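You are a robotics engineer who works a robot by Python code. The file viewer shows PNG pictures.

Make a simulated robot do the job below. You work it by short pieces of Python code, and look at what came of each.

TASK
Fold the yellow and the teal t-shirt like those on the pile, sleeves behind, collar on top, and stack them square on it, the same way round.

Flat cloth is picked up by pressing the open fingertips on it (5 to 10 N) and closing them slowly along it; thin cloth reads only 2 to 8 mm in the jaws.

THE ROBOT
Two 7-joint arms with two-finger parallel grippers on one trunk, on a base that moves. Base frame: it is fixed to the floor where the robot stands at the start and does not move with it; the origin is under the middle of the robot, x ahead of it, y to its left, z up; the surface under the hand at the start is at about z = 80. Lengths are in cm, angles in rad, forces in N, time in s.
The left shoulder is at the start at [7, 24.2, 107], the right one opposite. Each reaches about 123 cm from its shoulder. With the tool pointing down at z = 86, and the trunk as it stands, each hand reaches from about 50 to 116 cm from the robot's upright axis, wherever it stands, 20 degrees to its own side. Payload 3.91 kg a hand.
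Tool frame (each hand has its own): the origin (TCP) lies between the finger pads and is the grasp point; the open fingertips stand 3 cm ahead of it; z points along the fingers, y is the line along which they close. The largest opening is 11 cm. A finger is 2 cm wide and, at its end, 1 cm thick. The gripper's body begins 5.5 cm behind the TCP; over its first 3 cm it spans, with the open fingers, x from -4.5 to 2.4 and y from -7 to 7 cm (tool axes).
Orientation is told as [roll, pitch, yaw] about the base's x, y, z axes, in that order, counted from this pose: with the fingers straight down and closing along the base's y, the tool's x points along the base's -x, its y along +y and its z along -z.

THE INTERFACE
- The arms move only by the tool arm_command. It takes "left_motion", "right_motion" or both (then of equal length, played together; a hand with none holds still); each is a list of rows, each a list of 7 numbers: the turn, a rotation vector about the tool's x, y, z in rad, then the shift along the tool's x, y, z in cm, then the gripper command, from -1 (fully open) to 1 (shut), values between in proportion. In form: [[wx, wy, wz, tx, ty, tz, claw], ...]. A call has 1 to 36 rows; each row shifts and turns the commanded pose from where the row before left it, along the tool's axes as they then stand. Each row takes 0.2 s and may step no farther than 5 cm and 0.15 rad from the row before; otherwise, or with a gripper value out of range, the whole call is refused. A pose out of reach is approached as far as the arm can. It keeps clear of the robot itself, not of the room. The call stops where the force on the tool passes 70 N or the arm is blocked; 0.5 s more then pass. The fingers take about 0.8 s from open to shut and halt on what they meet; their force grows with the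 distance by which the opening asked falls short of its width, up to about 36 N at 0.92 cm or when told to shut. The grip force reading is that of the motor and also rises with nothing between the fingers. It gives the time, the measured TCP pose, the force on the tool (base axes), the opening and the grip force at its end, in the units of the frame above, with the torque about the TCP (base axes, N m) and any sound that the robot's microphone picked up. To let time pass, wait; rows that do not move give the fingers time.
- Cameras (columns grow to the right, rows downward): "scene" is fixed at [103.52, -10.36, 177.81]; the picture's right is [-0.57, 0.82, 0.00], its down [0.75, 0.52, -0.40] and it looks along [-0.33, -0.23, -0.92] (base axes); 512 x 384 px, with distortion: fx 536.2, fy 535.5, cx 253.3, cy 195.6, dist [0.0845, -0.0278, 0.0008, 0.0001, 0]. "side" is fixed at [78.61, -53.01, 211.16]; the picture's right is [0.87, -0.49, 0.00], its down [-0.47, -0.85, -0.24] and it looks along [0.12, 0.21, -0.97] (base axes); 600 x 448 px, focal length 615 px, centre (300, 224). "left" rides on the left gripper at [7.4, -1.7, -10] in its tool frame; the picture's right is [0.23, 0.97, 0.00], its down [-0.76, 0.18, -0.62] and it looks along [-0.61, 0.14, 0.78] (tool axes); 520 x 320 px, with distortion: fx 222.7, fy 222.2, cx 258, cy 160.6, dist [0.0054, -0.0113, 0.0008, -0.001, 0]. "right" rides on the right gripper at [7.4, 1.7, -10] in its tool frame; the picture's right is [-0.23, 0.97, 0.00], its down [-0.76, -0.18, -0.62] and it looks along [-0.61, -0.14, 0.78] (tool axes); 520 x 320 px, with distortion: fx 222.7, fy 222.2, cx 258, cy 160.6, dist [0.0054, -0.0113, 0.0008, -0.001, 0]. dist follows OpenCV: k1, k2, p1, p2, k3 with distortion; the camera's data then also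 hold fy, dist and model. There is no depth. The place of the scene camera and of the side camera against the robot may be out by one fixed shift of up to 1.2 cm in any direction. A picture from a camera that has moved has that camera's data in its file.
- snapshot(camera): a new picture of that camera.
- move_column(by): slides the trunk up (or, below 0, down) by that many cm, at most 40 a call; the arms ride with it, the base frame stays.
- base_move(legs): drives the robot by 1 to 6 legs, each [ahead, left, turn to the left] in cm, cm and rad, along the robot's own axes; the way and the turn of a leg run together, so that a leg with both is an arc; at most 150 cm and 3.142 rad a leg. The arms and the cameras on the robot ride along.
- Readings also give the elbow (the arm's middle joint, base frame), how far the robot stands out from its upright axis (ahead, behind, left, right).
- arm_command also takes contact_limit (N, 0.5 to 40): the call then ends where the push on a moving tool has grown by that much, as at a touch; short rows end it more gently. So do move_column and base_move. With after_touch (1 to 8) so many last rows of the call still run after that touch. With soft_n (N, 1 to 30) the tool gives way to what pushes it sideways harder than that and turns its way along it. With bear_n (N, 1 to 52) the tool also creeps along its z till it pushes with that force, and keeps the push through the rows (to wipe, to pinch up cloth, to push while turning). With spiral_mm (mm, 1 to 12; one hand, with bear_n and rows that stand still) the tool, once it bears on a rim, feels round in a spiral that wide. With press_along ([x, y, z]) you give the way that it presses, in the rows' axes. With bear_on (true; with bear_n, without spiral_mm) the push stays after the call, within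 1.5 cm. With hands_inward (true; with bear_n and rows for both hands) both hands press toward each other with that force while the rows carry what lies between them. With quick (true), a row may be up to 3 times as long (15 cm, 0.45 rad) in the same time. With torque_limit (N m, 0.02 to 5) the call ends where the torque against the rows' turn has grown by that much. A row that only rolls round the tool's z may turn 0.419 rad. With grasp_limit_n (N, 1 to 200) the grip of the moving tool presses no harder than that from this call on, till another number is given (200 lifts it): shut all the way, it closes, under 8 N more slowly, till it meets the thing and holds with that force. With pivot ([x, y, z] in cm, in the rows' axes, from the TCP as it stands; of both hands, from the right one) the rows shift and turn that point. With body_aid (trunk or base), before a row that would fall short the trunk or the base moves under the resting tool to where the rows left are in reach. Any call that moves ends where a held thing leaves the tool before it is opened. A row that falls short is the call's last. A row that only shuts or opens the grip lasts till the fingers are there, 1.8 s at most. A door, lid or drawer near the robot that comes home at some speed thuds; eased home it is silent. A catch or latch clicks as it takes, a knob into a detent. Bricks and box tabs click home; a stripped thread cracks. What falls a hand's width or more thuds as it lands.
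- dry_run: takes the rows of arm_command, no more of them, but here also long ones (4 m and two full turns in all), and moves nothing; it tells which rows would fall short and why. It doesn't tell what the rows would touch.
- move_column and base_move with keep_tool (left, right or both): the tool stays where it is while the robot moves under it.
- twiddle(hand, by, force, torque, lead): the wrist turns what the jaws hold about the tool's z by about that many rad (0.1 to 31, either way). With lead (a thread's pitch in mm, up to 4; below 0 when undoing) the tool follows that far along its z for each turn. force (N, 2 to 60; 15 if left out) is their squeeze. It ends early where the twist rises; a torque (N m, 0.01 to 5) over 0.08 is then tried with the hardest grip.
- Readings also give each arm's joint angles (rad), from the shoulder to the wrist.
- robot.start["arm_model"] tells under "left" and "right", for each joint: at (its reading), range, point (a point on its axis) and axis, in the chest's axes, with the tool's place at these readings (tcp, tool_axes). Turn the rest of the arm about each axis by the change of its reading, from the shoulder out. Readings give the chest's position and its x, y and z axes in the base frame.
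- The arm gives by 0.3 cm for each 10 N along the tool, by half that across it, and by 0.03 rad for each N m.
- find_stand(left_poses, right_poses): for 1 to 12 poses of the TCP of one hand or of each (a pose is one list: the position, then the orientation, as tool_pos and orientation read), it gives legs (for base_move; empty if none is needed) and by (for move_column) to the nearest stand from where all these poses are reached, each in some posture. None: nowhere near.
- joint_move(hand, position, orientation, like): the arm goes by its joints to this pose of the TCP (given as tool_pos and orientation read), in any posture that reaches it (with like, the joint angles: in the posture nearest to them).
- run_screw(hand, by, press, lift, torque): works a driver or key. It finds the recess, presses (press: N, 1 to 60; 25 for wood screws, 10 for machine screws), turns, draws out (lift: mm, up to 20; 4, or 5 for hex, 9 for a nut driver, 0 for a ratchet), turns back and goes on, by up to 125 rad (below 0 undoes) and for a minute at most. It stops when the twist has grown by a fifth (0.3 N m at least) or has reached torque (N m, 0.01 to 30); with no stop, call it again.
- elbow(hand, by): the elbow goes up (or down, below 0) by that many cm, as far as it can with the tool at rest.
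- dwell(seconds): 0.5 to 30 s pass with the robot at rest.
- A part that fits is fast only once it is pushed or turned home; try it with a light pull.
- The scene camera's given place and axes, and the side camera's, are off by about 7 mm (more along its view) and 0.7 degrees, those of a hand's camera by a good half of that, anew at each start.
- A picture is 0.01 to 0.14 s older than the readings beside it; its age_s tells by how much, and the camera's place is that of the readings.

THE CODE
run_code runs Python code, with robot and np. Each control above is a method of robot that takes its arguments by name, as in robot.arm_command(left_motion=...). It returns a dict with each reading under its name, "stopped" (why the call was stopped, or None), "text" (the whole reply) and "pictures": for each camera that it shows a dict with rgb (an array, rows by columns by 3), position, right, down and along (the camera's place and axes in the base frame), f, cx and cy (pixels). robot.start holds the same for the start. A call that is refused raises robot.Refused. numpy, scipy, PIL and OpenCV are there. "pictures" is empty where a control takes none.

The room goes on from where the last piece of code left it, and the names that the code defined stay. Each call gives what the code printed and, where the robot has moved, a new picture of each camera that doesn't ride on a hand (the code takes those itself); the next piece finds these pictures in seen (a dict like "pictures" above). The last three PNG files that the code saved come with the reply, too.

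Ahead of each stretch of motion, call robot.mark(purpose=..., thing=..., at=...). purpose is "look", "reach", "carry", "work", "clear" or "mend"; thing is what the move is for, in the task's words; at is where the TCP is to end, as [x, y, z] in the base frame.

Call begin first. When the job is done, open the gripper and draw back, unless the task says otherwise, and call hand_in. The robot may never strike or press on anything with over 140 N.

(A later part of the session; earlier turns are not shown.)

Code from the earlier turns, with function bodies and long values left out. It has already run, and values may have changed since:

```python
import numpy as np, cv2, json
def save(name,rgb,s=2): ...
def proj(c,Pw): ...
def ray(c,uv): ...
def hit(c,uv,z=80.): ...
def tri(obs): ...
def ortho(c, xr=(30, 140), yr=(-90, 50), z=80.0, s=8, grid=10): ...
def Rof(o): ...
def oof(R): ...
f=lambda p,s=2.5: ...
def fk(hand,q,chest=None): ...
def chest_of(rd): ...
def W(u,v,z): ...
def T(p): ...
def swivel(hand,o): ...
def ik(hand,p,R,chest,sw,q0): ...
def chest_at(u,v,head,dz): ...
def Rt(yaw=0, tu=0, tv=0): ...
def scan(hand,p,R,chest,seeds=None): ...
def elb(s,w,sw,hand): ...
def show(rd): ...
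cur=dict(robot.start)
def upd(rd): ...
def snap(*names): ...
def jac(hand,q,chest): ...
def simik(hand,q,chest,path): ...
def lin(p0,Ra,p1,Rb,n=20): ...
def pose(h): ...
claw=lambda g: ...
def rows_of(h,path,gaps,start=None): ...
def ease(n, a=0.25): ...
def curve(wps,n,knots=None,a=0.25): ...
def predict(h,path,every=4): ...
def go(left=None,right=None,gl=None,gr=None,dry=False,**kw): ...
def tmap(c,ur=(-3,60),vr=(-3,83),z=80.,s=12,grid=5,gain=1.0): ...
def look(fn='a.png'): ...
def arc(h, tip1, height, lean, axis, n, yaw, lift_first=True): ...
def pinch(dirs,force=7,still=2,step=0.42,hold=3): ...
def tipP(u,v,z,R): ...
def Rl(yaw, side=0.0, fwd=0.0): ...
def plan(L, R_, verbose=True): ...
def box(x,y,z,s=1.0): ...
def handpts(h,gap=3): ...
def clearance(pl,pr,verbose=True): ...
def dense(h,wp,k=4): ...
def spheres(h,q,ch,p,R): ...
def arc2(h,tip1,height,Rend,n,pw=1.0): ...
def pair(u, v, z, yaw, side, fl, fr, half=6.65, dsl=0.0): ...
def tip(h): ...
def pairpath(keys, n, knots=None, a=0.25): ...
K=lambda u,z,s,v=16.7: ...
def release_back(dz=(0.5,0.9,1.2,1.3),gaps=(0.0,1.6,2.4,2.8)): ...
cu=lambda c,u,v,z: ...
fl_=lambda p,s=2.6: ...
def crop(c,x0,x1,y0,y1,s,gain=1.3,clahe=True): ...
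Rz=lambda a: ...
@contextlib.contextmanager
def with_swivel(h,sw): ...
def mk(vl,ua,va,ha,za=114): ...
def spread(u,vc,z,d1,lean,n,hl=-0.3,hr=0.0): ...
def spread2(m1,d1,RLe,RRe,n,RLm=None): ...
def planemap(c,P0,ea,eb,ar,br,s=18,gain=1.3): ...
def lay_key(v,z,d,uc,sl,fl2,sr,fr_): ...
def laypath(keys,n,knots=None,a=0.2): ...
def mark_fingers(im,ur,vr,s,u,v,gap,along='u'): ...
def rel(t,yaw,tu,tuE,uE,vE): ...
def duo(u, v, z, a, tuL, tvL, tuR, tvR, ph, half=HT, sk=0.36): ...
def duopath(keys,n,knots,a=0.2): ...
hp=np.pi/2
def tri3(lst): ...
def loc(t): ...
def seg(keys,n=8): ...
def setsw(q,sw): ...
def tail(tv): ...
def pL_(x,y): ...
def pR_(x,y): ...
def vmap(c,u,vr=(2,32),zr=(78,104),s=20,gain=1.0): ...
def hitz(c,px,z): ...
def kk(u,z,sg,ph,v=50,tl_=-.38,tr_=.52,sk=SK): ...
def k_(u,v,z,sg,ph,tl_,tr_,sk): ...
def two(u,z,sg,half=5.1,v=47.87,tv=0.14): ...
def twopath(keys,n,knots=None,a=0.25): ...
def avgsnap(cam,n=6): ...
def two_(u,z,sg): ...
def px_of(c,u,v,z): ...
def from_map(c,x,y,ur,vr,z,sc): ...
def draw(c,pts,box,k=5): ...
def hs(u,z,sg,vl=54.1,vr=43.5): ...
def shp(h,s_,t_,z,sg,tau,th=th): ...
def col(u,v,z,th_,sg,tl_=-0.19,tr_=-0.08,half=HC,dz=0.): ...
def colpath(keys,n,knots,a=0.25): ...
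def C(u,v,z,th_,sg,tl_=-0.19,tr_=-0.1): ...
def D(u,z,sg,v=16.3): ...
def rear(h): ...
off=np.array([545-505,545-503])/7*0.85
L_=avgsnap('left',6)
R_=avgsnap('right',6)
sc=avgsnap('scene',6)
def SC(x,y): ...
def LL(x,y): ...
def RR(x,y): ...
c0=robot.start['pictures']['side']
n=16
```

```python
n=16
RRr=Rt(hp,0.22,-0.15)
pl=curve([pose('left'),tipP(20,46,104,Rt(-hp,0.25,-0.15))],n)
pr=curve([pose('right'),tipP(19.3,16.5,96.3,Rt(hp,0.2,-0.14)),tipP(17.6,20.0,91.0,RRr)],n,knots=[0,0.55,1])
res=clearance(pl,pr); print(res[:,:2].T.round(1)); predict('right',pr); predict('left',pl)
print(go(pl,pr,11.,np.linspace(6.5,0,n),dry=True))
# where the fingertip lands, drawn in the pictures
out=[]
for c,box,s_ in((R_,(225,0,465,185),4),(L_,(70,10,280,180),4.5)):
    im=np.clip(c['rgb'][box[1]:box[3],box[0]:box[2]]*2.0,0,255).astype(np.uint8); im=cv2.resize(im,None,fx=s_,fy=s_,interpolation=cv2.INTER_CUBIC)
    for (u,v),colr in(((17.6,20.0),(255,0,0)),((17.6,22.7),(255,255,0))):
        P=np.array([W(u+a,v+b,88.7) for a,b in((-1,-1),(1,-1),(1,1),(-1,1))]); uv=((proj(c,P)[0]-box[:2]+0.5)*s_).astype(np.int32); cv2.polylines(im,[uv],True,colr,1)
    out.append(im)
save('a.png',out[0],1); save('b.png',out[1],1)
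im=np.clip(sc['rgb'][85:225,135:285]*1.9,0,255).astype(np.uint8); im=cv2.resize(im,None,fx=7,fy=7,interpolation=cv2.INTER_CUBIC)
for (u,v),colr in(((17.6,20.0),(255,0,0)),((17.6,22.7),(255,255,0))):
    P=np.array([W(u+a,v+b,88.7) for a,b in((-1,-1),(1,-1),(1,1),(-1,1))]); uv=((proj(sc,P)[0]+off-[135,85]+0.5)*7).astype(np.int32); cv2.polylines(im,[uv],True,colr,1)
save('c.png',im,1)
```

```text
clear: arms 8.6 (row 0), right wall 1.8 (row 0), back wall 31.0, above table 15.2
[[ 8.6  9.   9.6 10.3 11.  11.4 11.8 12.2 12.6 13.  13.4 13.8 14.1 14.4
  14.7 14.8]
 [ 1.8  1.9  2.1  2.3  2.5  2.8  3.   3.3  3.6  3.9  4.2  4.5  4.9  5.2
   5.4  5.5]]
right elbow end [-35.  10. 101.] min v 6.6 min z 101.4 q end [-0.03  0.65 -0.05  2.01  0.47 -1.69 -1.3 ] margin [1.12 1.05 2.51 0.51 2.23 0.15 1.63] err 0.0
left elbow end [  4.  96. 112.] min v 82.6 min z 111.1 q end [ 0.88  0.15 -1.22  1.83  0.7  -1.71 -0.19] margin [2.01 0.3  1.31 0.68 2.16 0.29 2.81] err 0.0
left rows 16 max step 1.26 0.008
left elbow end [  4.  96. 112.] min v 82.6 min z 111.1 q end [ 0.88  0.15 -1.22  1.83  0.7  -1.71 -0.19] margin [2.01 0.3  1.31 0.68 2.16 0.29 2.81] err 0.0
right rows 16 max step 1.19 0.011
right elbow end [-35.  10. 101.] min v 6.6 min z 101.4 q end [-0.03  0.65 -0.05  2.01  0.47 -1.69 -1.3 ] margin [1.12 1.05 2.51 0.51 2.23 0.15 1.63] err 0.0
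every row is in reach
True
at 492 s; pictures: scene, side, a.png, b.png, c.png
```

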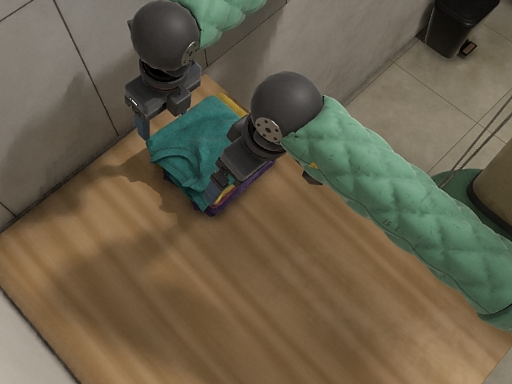

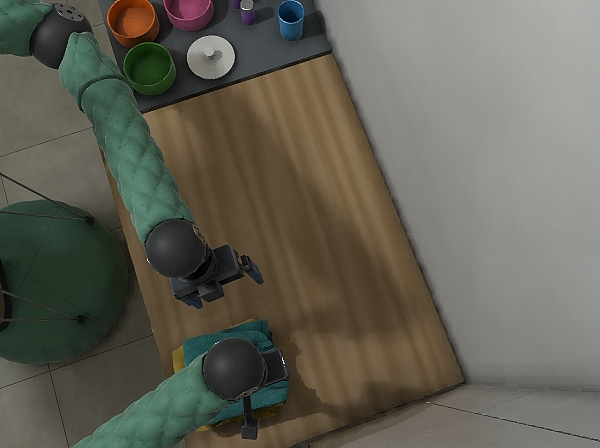

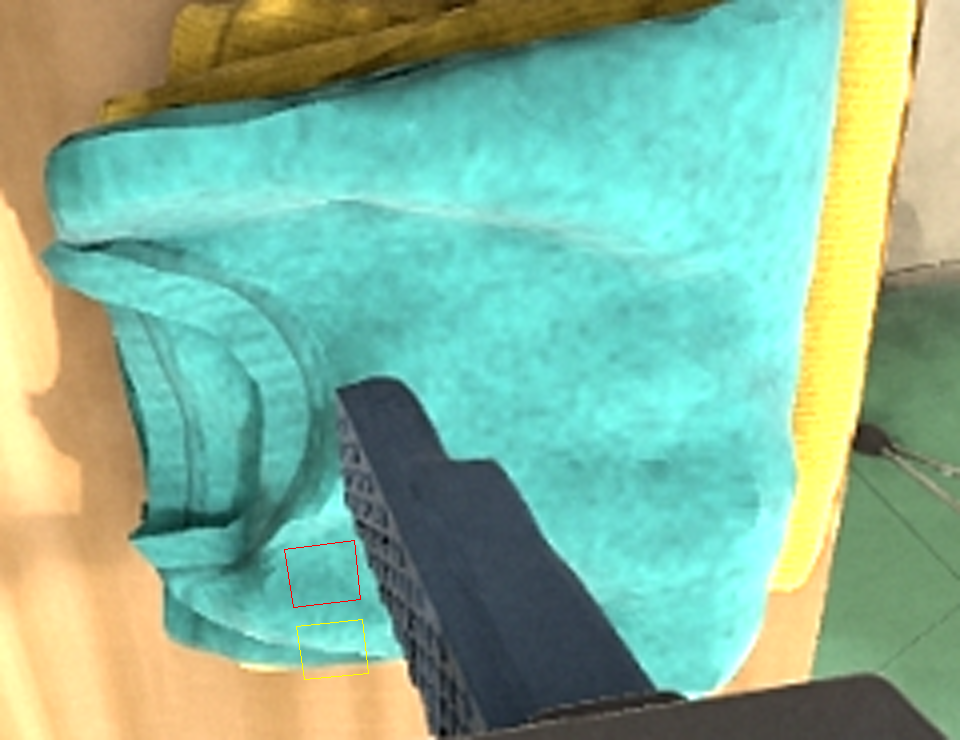

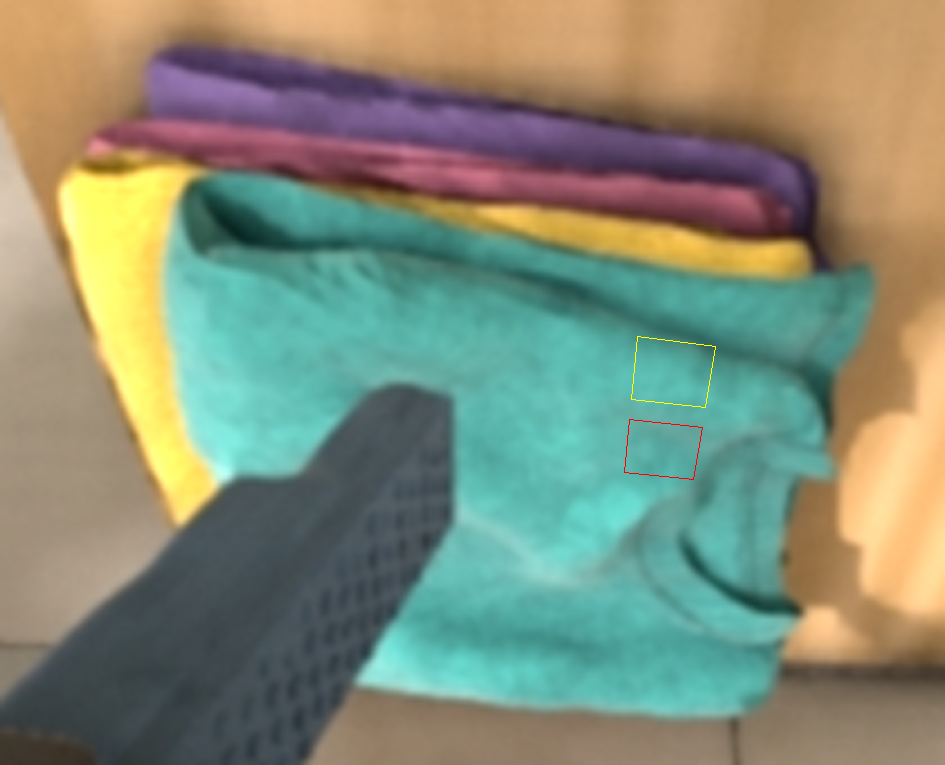

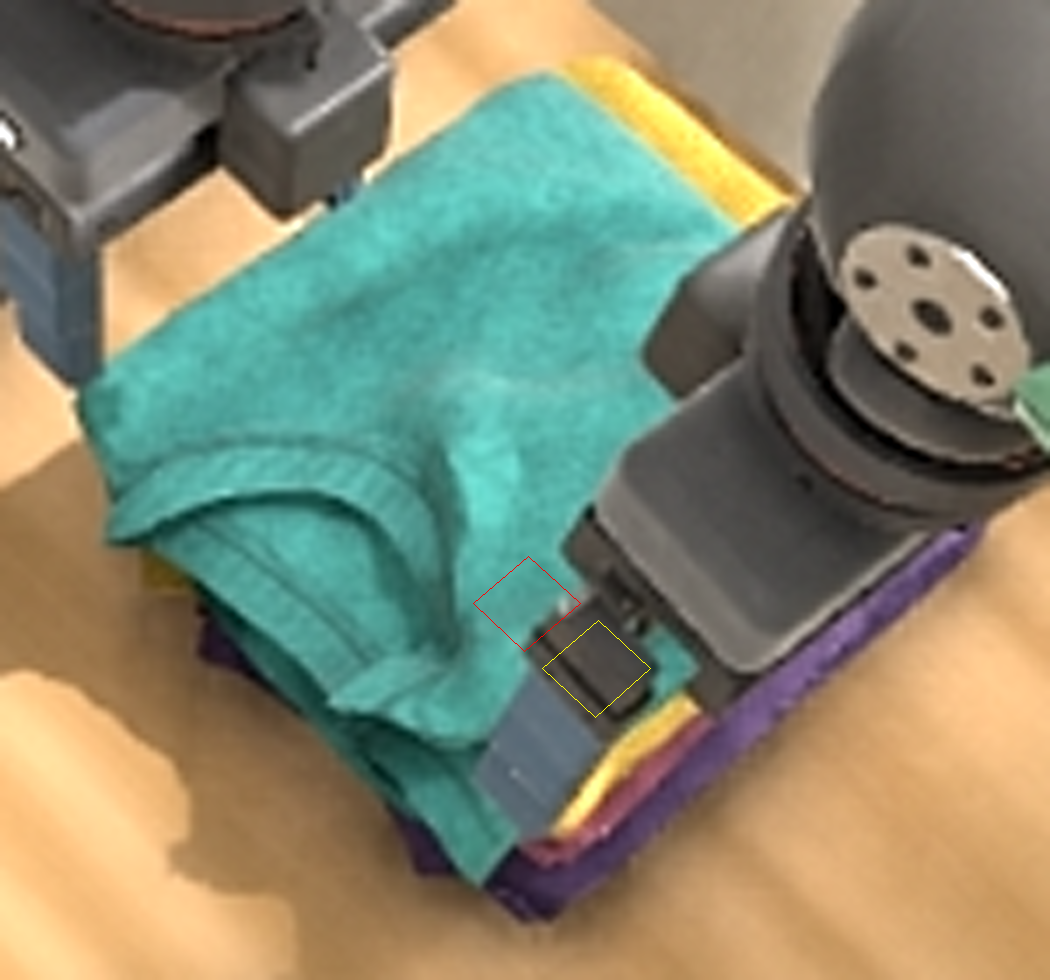

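```python
pr=curve([pose('right'),tipP(19.5,16.5,96.3,Rt(hp,0.2,-0.14)),tipP(18.2,20.0,90.6,RRr)],n,knots=[0,0.55,1])
for tgt in [(30,42,104,0.2,-0.15),(34,44,103,0.2,-0.1),(30,41,101,0.15,-0.2),(36,46,102,0.2,-0.1)]:
    pl=curve([pose('left'),tipP(*tgt[:3],Rt(-hp,*tgt[3:]))],n)
    print(tgt); res=clearance(pl,pr); predict('left',pl)
```

```text
(30, 42, 104, 0.2, -0.15)
Traceback (most recent call last):
  File "code179", line 4, in <module>
    print(tgt); res=clearance(pl,pr); predict('left',pl)
                    ~~~~~~~~~^^^^^^^
  File "code25", line 25, in clearance
    (Sl,Hl),(Sr,Hr)=[spheres(h,Q[h][i],ch,*PP[h][i]) for h in('left','right')]
                     ~~~~~~~^^^^^^^^^^^^^^^^^^^^^^^^
  File "code26", line 6, in spheres
    hp=handpts(h,GAP[h])@R.T+p
       ~~~~~~~^^^^^^^^^^
  File "code25", line 9, in handpts
    return np.vstack([box((-1,1),(-gap/2-1.2,gap/2+1.2),(-5.5,3)),box((-4.5,2.4),(-7,7),(-8.5,-5.5)),box((-3,3),(-6.5,6.5),(-13,-8.5)),box((5.5,10),(cy-2,cy+2),(-13.5,-9))])
                      ~~~^^^^^^^^^^^^^^^^^^^^^^^^^^^^^^^^^^^^^^^^
TypeError: 'tuple' object is not callable
at 492 s; pictures: none, as the robot has not moved
```

```python
import linecache
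src=''.join(linecache.getlines('code25')); i0=src.index('def box'); i1=src.index('def handpts'); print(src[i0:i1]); exec(src[i0:i1])
for tgt in [(30,42,104,0.2,-0.15),(34,44,103,0.2,-0.1),(30,41,101,0.15,-0.2),(36,46,102,0.2,-0.1)]:
    pl=curve([pose('left'),tipP(*tgt[:3],Rt(-hp,*tgt[3:]))],n)
    print(tgt); res=clearance(pl,pr); predict('left',pl)
```

```text
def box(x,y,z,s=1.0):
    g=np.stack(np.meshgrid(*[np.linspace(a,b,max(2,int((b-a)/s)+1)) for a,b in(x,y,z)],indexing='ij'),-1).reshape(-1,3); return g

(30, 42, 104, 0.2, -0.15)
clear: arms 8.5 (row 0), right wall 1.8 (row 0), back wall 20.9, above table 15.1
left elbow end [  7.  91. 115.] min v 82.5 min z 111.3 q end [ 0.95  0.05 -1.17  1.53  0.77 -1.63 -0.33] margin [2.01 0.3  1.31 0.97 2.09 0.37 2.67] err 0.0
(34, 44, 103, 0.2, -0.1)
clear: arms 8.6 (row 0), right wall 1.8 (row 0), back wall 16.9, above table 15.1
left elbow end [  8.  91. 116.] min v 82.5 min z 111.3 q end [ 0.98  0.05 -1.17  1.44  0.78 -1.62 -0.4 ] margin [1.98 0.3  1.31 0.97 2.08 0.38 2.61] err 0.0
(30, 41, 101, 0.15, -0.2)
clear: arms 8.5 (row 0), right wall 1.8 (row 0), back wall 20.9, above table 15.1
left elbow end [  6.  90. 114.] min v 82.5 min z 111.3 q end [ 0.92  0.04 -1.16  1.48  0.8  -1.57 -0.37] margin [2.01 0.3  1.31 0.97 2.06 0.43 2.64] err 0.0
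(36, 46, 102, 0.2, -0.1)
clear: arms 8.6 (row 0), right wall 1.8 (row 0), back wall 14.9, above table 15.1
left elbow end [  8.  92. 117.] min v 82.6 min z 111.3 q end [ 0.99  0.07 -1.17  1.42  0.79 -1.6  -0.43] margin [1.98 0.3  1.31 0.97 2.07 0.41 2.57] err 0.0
at 492 s; pictures: none, as the robot has not moved
```

```python
pl=curve([pose('left'),tipP(30,42,104,Rt(-hp,0.2,-0.15))],n)
gr=np.clip(np.linspace(6.2,-1.5,n),0,11)
robot.mark(purpose='reach',thing='left shoulder of the teal t-shirt',at=[float(x) for x in pr[-1][0]])
rd=go(pl,pr,11.,gr); print(tip('right'),T(np.array(rd['right_elbow'])))
R0_=avgsnap('right',3); sc0=avgsnap('scene',3); L0_=avgsnap('left',3)
save('a.png',np.clip(R0_['rgb']*1.8,0,255),2); save('b.png',np.clip(sc0['rgb'][85:225,135:285]*1.9,0,255),6); save('c.png',np.clip(L0_['rgb']*1.8,0,255),2)
```

```text
t 495.6 stopped None
  left uvz [ 29.41  42.46 106.88] ori [0.206, -0.155, -1.771] F [-0.9, -1.0, -0.6] gap 10.96 gF 0.1 elbow [  7.  91. 115.] q [ 0.95  0.05 -1.18  1.54  0.76 -1.62 -0.34]
  right uvz [17.54 20.47 93.45] ori [-0.229, 0.147, 1.377] F [-0.2, 0.7, 0.3] gap 0.0 gF 27.4 elbow [-35.  10. 103.] q [-0.02  0.68 -0.08  1.99  0.48 -1.65 -1.28]
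[18.21354988 20.03334495 90.55982885] [-34.74100882   9.94094091 102.6       ]
at 496 s; pictures: scene, side, a.png, b.png, c.png
```

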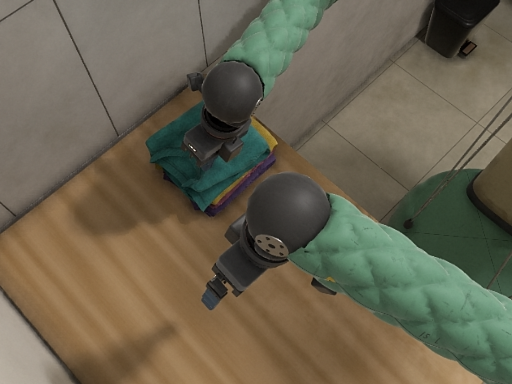

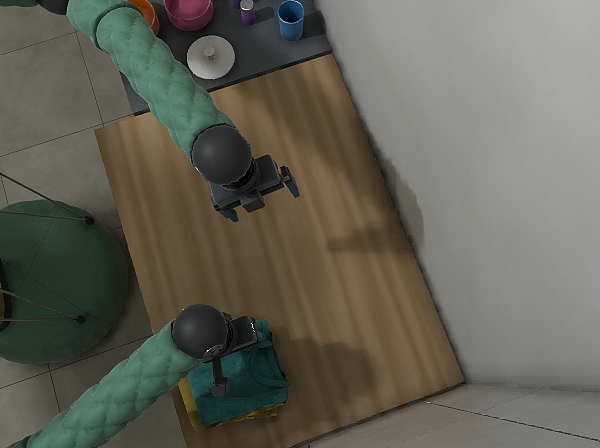

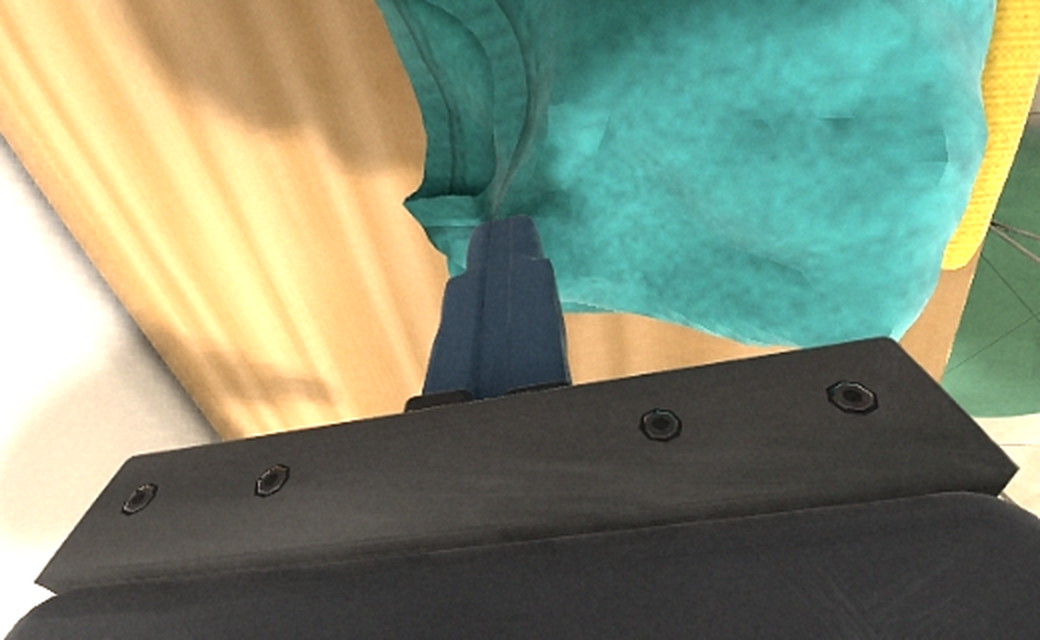

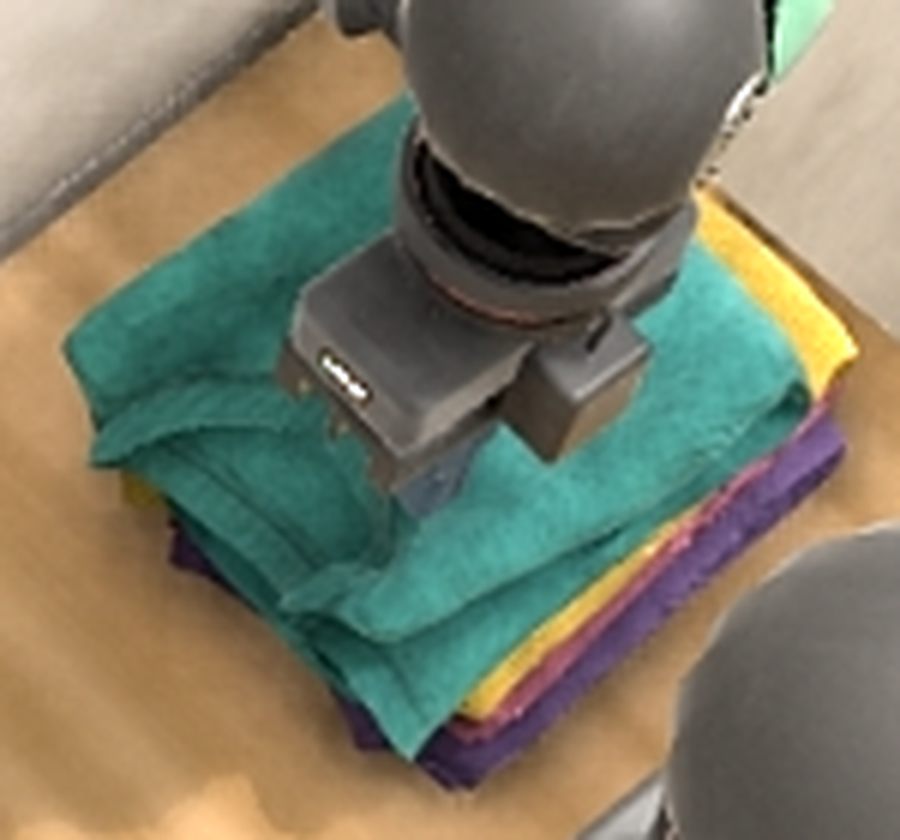

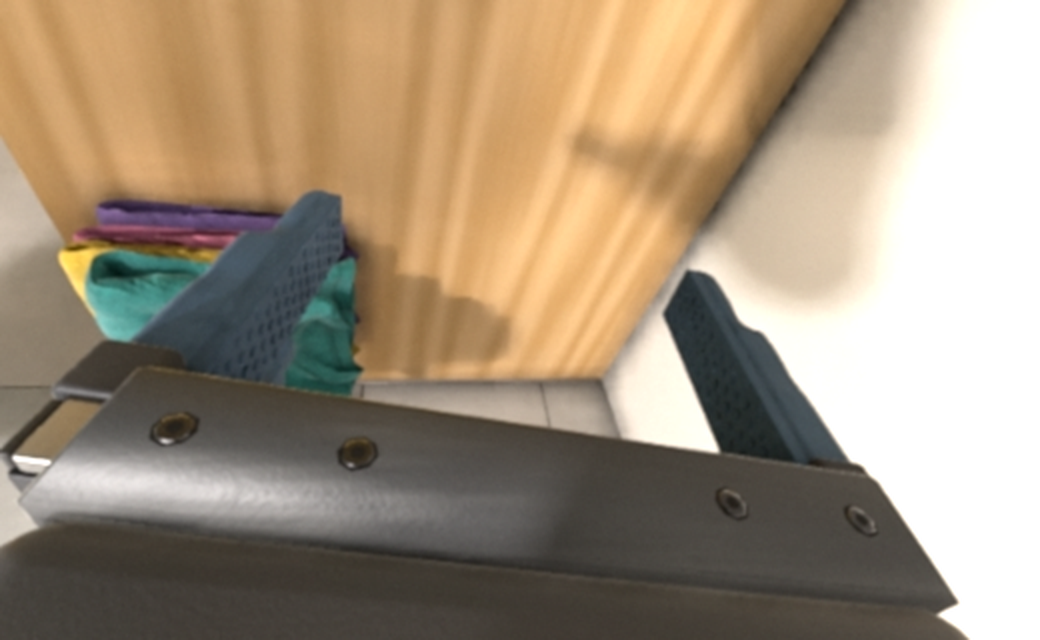

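```python
F0=np.array(cur['right_wrist_force'])
pr=curve([pose('right'),tipP(18.2,20.1,87.4,RRr)],9,a=0.15)
robot.mark(purpose='reach',thing='left shoulder of the teal t-shirt',at=[float(x) for x in pr[-1][0]])
rd=go(None,pr,None,0.,contact_limit=1.5); print(tip('right'),np.array(rd['right_wrist_force'])-F0)
R1_=avgsnap('right',3); sc1=avgsnap('scene',3)
save('a.png',np.clip(R1_['rgb']*1.8,0,255),2); save('b.png',np.clip(sc1['rgb'][85:225,135:285]*1.9,0,255),6)
```

```text
t 497.9 stopped None
  left uvz [ 29.4   42.46 106.88] ori [0.206, -0.155, -1.771] F [-0.9, -1.0, -0.6] gap 10.96 gF 0.1 elbow [  7.  91. 115.] q [ 0.95  0.05 -1.18  1.54  0.76 -1.62 -0.34]
  right uvz [17.48 20.54 90.32] ori [-0.222, 0.153, 1.377] F [-0.3, 0.4, 0.2] gap 0.0 gF 27.3 elbow [-35.  11. 102.] q [-0.03  0.66 -0.1   1.95  0.45 -1.61 -1.29]
[18.13915843 20.08712653 87.4278079 ] [-0.1 -0.3 -0.1]
at 499 s; pictures: scene, side, a.png, b.png
```

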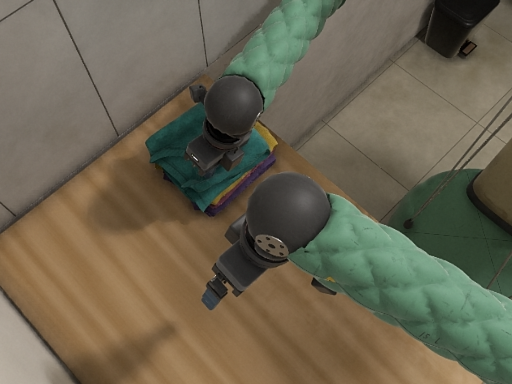

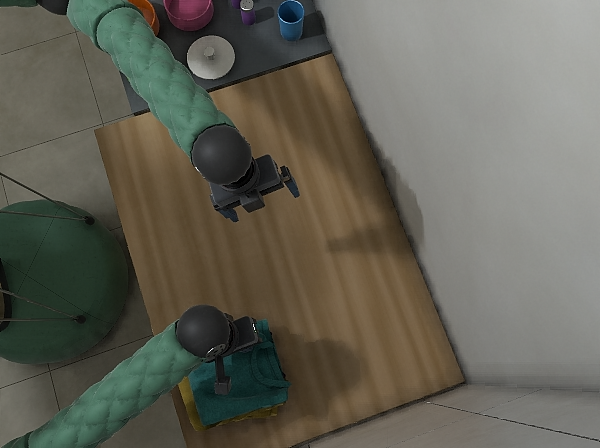

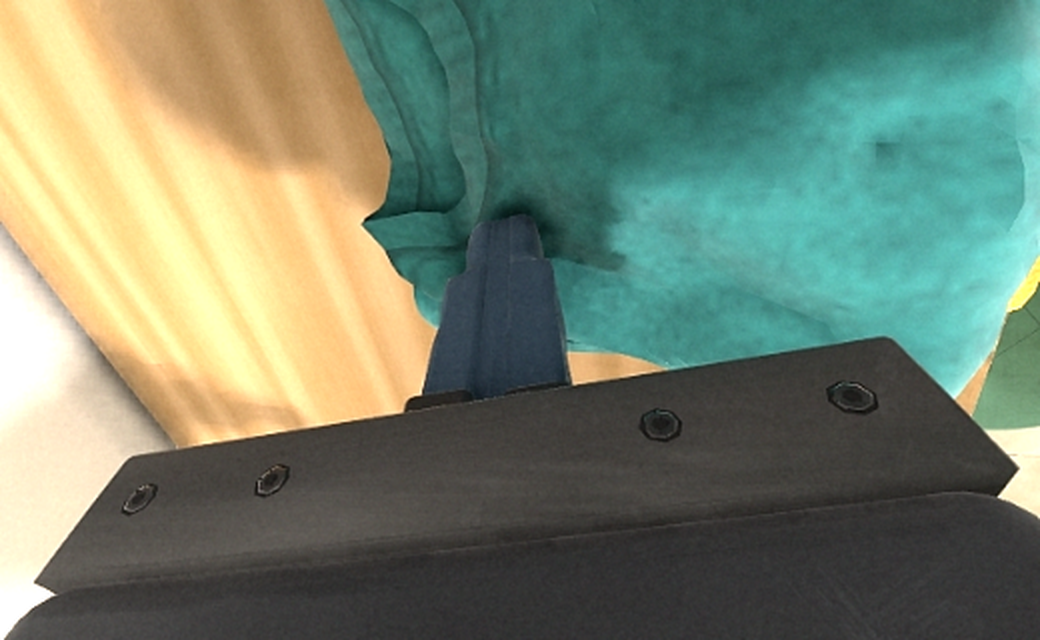

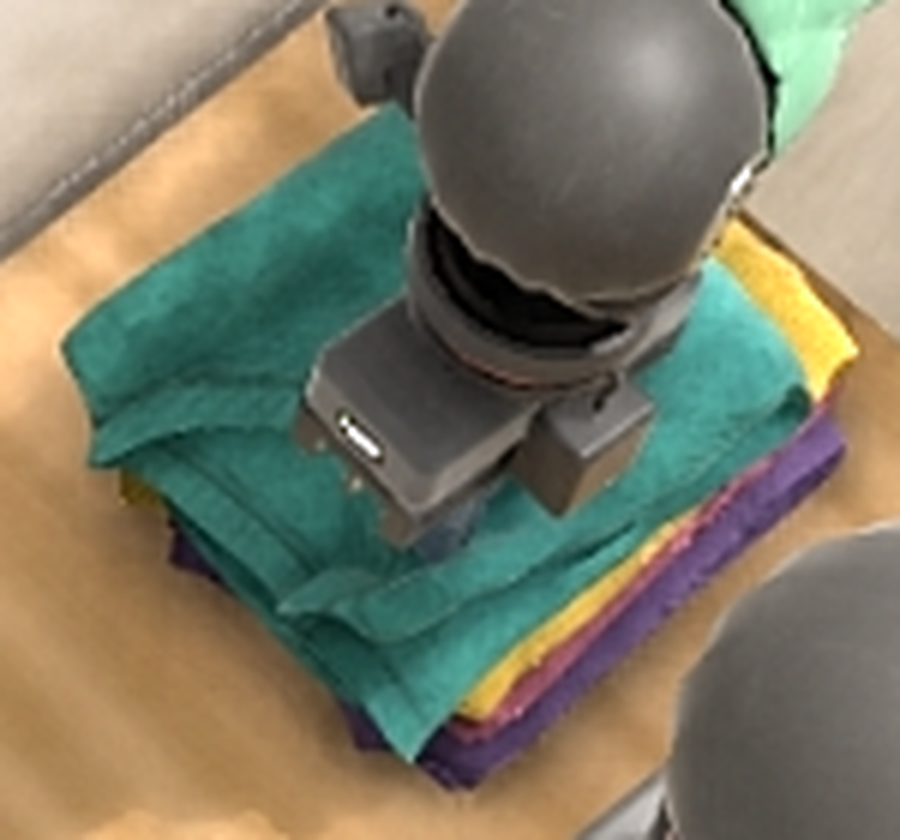

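```python
pr=curve([pose('right'),tipP(18.15,21.0,86.95,RRr),tipP(18.1,22.8,86.7,RRr)],8)
robot.mark(purpose='work',thing='left shoulder of the teal t-shirt',at=[float(x) for x in pr[-1][0]])
rd=go(None,pr,None,0.,contact_limit=3); print(tip('right'),np.array(rd['right_wrist_force'])-F0)
R2_=avgsnap('right',3); sc2=avgsnap('scene',3); sd2=avgsnap('side',3)
save('a.png',np.clip(R2_['rgb']*1.8,0,255),2); save('b.png',np.clip(sc2['rgb'][85:225,135:285]*1.9,0,255),6); save('c.png',tmap(sd2,(-3,30),(0,33),z=88,s=26,gain=1.6),1)
```

```text
t 500.6 stopped None
  left uvz [ 29.4   42.47 106.88] ori [0.206, -0.155, -1.771] F [-0.8, -1.0, -0.6] gap 10.96 gF 0.0 elbow [  7.  91. 115.] q [ 0.95  0.05 -1.18  1.54  0.76 -1.62 -0.34]
  right uvz [17.47 23.24 89.69] ori [-0.215, 0.147, 1.37] F [-0.5, -0.4, 0.5] gap 0.0 gF 27.0 elbow [-35.  12. 101.] q [-0.02  0.63 -0.13  1.96  0.42 -1.62 -1.25]
[18.1019958  22.80084258 86.79068106] [-0.3 -1.1  0.2]
at 501 s; pictures: scene, side, a.png, b.png, c.png
```

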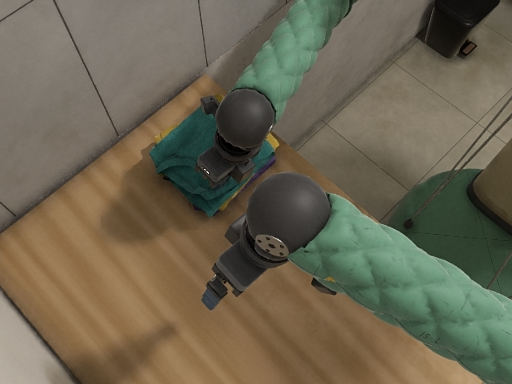

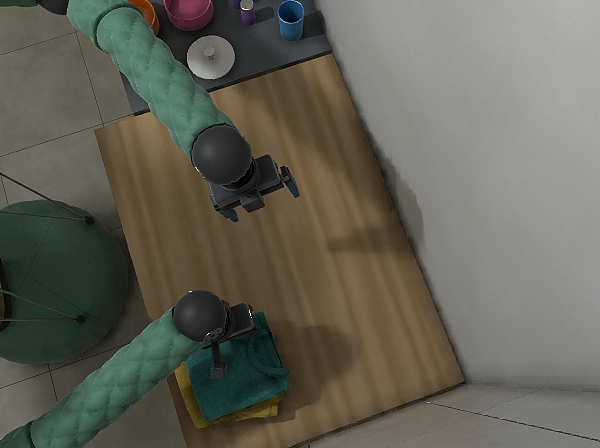

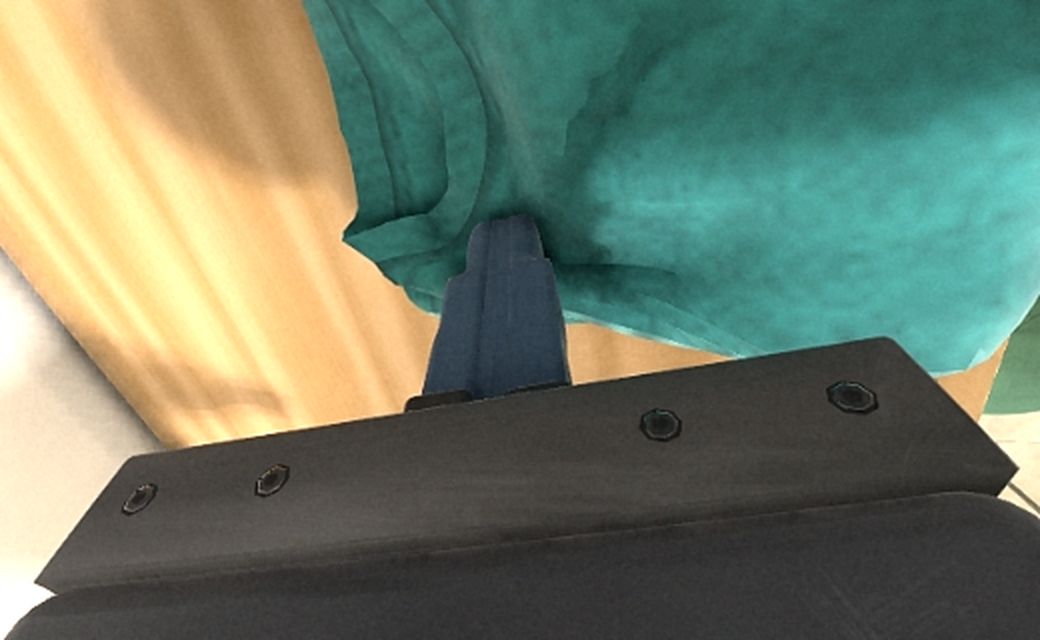

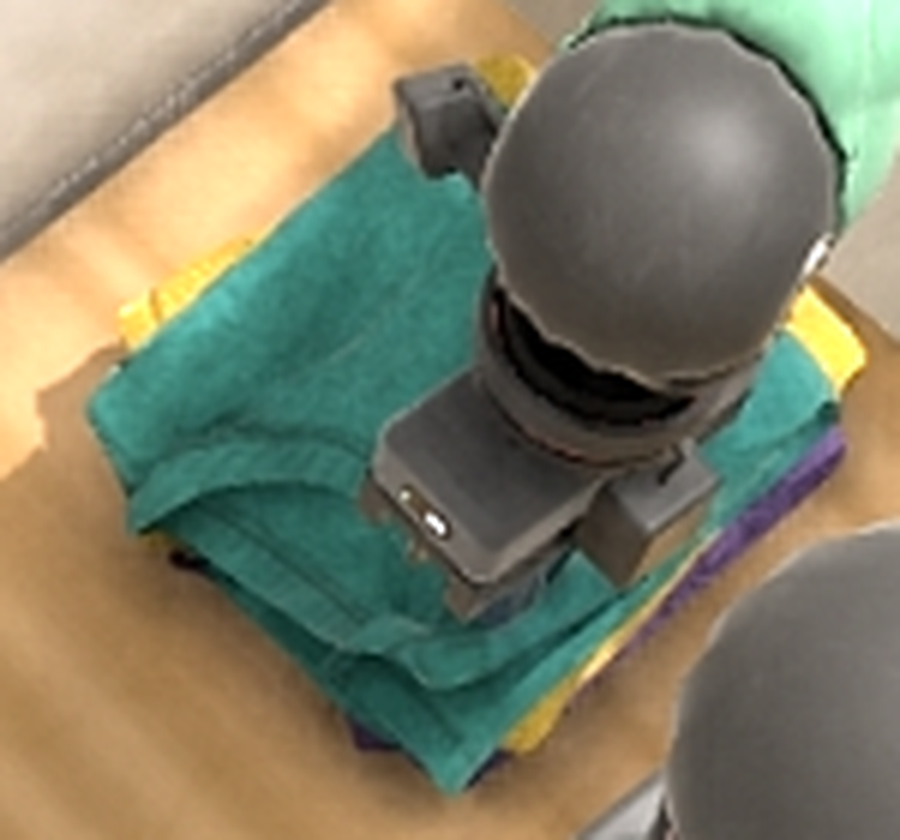

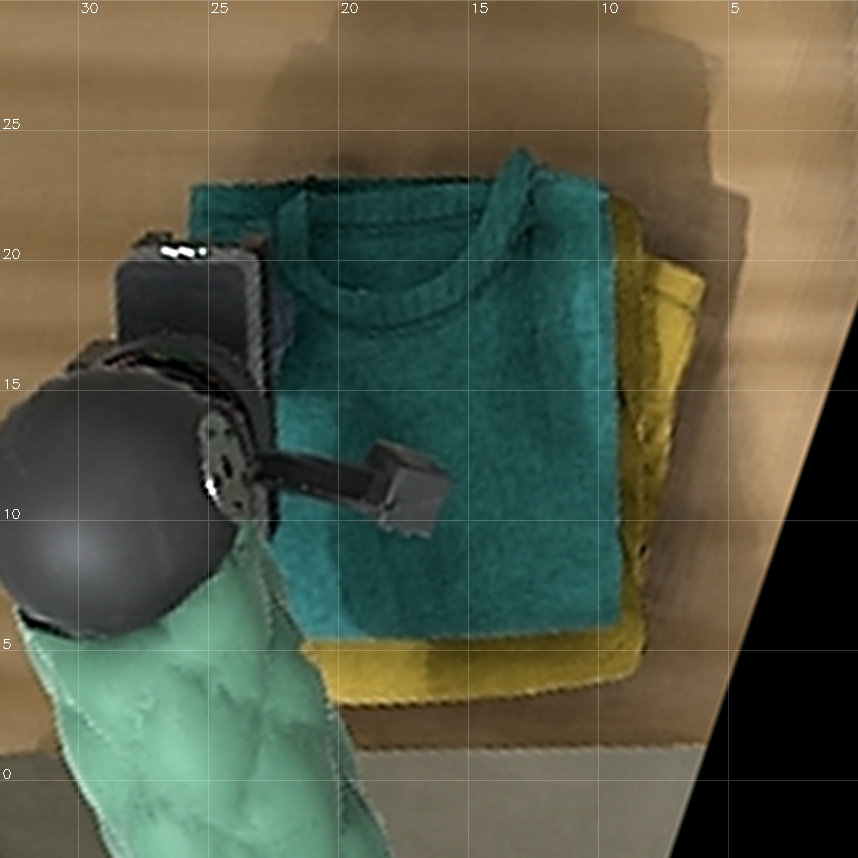

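```python
pr=curve([pose('right'),tipP(17.8,21.1,86.7,RRr)],6)
robot.mark(purpose='mend',thing='stack of t-shirts',at=[float(x) for x in pr[-1][0]])
rd=go(None,pr,None,0.,contact_limit=4); print(tip('right'),np.array(rd['right_wrist_force'])-F0)
R3_=avgsnap('right',3); sc3=avgsnap('scene',3); sd3=avgsnap('side',3)
save('a.png',np.clip(R3_['rgb']*1.8,0,255),2); save('b.png',np.clip(sc3['rgb'][85:225,135:285]*1.9,0,255),6); save('c.png',tmap(sd3,(-3,30),(0,33),z=88,s=26,gain=1.6),1)
```

```text
t 502.9 stopped None
  left uvz [ 29.41  42.46 106.87] ori [0.206, -0.155, -1.771] F [-0.8, -1.0, -0.6] gap 10.96 gF 0.1 elbow [  7.  91. 115.] q [ 0.95  0.05 -1.18  1.54  0.76 -1.62 -0.34]
  right uvz [17.18 21.61 89.58] ori [-0.22, 0.152, 1.377] F [-0.1, 1.2, 0.7] gap 0.0 gF 27.3 elbow [-35.  11. 102.] q [-0.04  0.66 -0.12  1.95  0.44 -1.6  -1.27]
[17.82639644 21.16227355 86.68606329] [0.1 0.5 0.4]
at 503 s; pictures: scene, side, a.png, b.png, c.png
```

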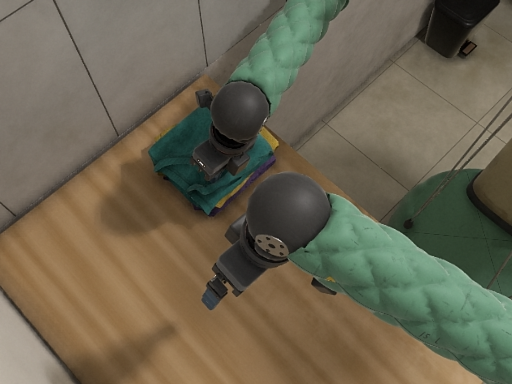

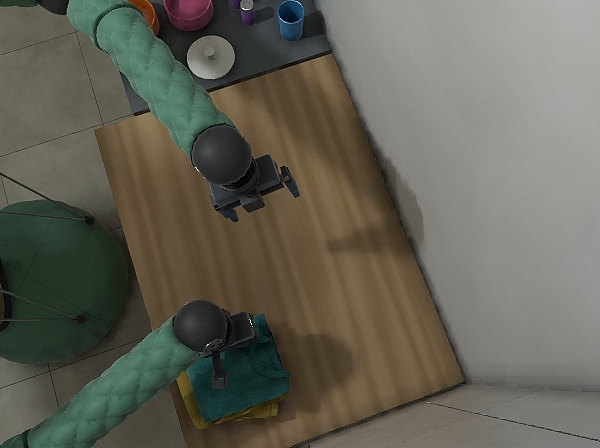

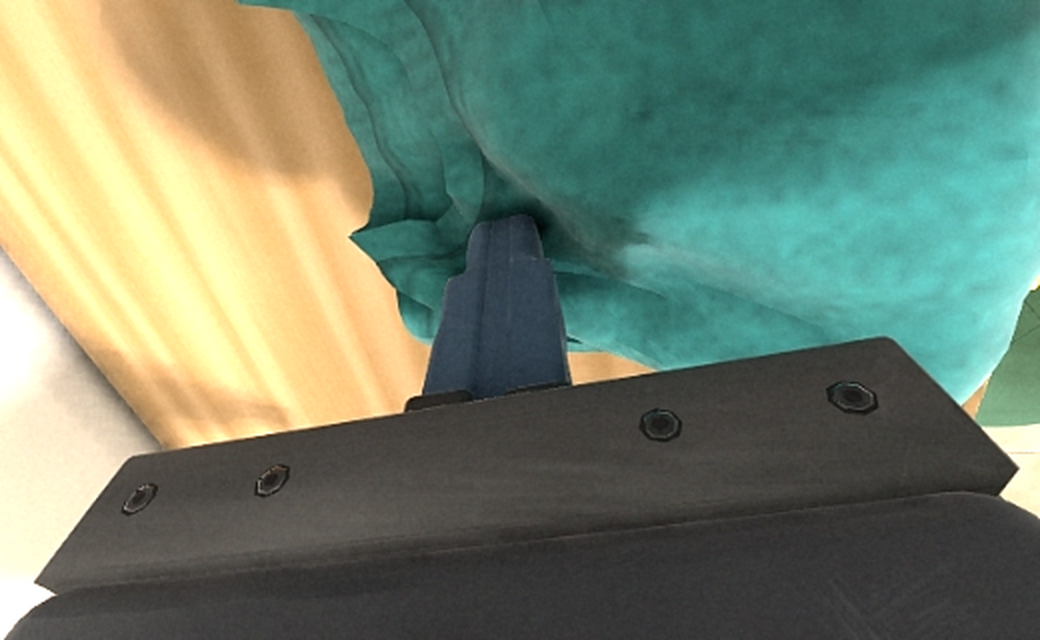

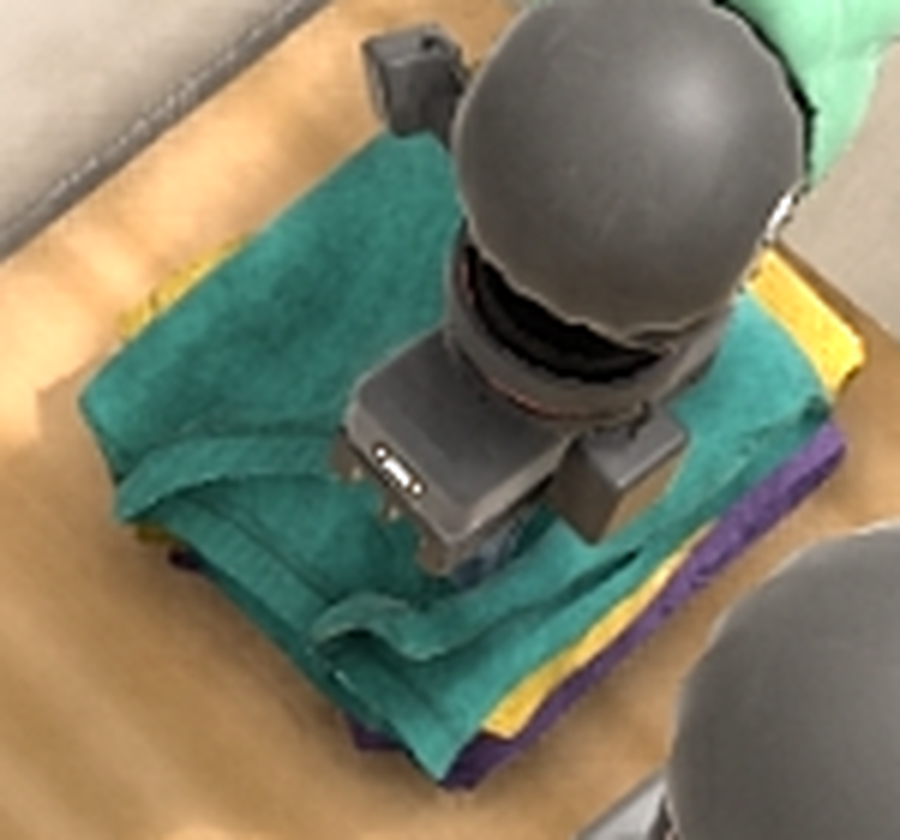

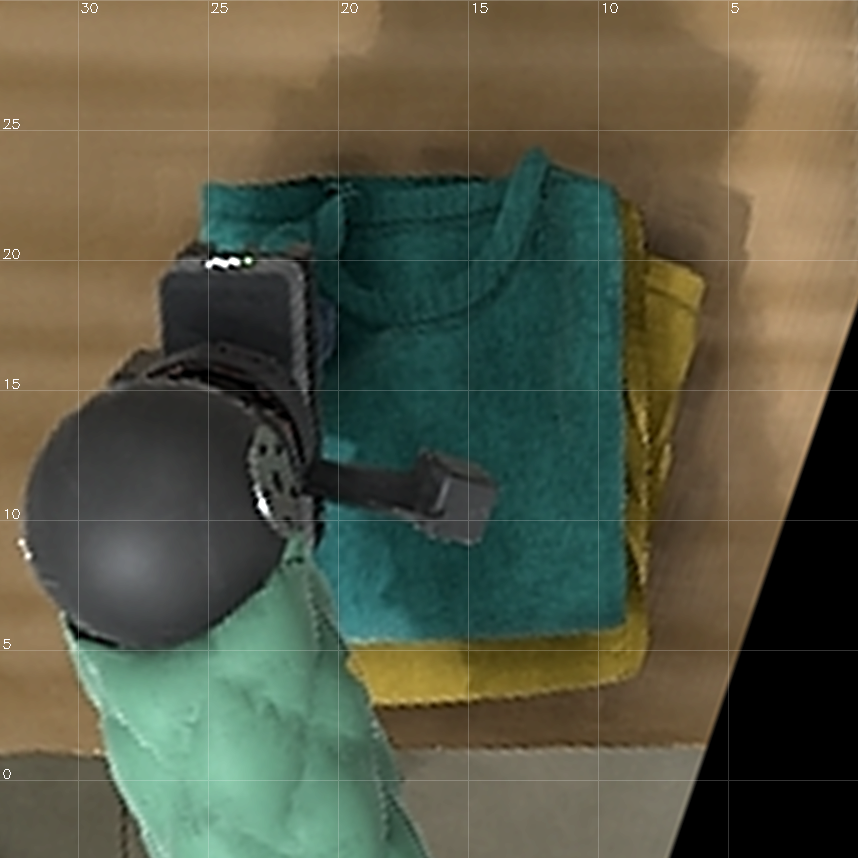

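```python
n=22
wps=[pose('right'),tipP(17.9,22.1,87.15,RRr),tipP(18.0,22.8,88.3,RRr),tipP(18.8,23.4,93,RRr),tipP(33,25,104,Rt(hp,0.33,-0.03))]
pr=curve(wps,n,knots=[0,0.17,0.29,0.5,1],a=0.15)
zs=np.array([T(p+3*R[:,2]) for p,R in pr]); print(zs.round(1)[::2])
gr=np.clip((zs[:,2]-91.5)*1.2,0,11); print(gr.round(1))
res=clearance(None,pr); print(res[:,:2].T.round(1)); print(go(None,pr,None,gr,dry=True))
```

```text
[[ 17.8  21.2  86.7]
 [ 17.9  21.7  86.8]
 [ 17.9  22.2  87.3]
 [ 18.   22.8  88.4]
 [ 18.3  23.1  90.5]
 [ 18.8  23.4  93. ]
 [ 20.   23.7  95.3]
 [ 22.2  24.1  97.5]
 [ 25.3  24.4  99.8]
 [ 29.   24.7 102. ]
 [ 32.5  25.  103.7]]
[ 0.   0.   0.   0.   0.   0.   0.   0.   0.   0.3  1.8  3.2  4.5  5.9
  7.2  8.6  9.9 11.  11.  11.  11.  11. ]
clear: arms 9.0 (row 19), right wall 5.7 (row 0), back wall 20.6, above table 12.7
[[12.2 12.  11.8 11.5 11.2 10.8 10.5 10.2 10.   9.8  9.6  9.6  9.6  9.5
   9.4  9.2  9.1  9.   9.   9.   9.   9. ]
 [ 5.7  5.8  5.9  6.   6.1  6.2  6.2  6.1  6.   5.9  5.8  5.8  5.9  6.1
   6.3  6.6  7.   7.4  7.9  8.4  8.7  8.9]]
right rows 22 max step 2.24 0.017
right elbow end [-18.  14. 104.] min v 10.5 min z 101.1 q end [ 0.36  0.59 -0.14  1.86  0.56 -1.77 -1.3 ] margin [1.12 0.99 2.42 0.48 2.3  0.23 1.7 ] err 0.0
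every row is in reach
True
at 503 s; pictures: scene, side
```

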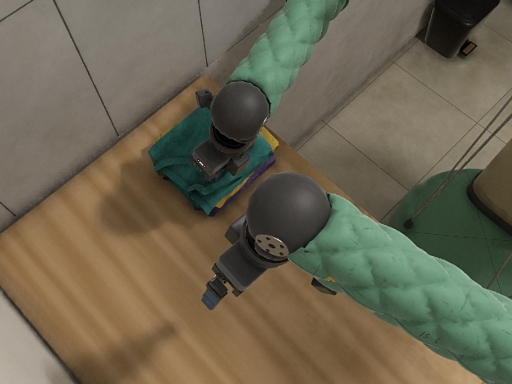

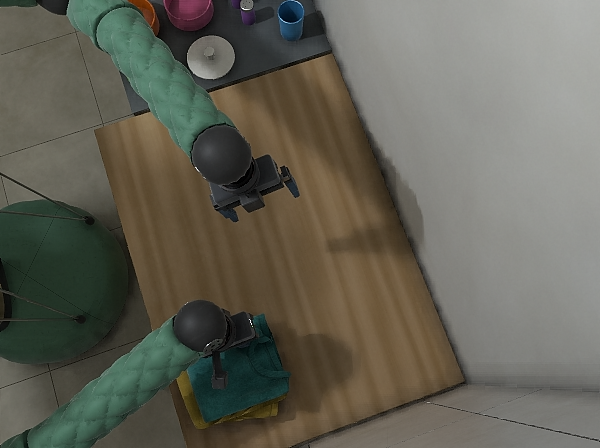

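```python
pr=curve([pose('right'),tipP(17.9,22.1,87.15,RRr),tipP(18.0,22.8,88.3,RRr),tipP(18.6,23.3,92.5,RRr)],10,knots=[0,0.35,0.6,1],a=0.15)
robot.mark(purpose='clear',thing='teal t-shirt',at=[float(x) for x in pr[-1][0]])
rd=go(None,pr,None,0.); print(tip('right'))
R4_=avgsnap('right',3); sc4=avgsnap('scene',3); sd4=avgsnap('side',3)
save('a.png',np.clip(R4_['rgb']*1.8,0,255),2); save('b.png',np.clip(sc4['rgb'][85:225,135:285]*1.9,0,255),6); save('c.png',tmap(sd4,(-3,30),(0,33),z=88,s=26,gain=1.6),1)
```

```text
t 505.5 stopped None
  left uvz [ 29.4   42.46 106.87] ori [0.206, -0.155, -1.771] F [-0.8, -1.0, -0.7] gap 10.96 gF 0.1 elbow [  7.  91. 115.] q [ 0.95  0.05 -1.18  1.54  0.76 -1.62 -0.34]
  right uvz [17.91 23.67 95.36] ori [-0.225, 0.145, 1.377] F [-0.4, 0.4, -0.3] gap 0.0 gF 27.5 elbow [-33.  11. 102.] q [ 0.02  0.66 -0.11  2.03  0.47 -1.71 -1.24]
[18.57533521 23.23742308 92.46630642]
at 506 s; pictures: scene, side, a.png, b.png, c.png
```

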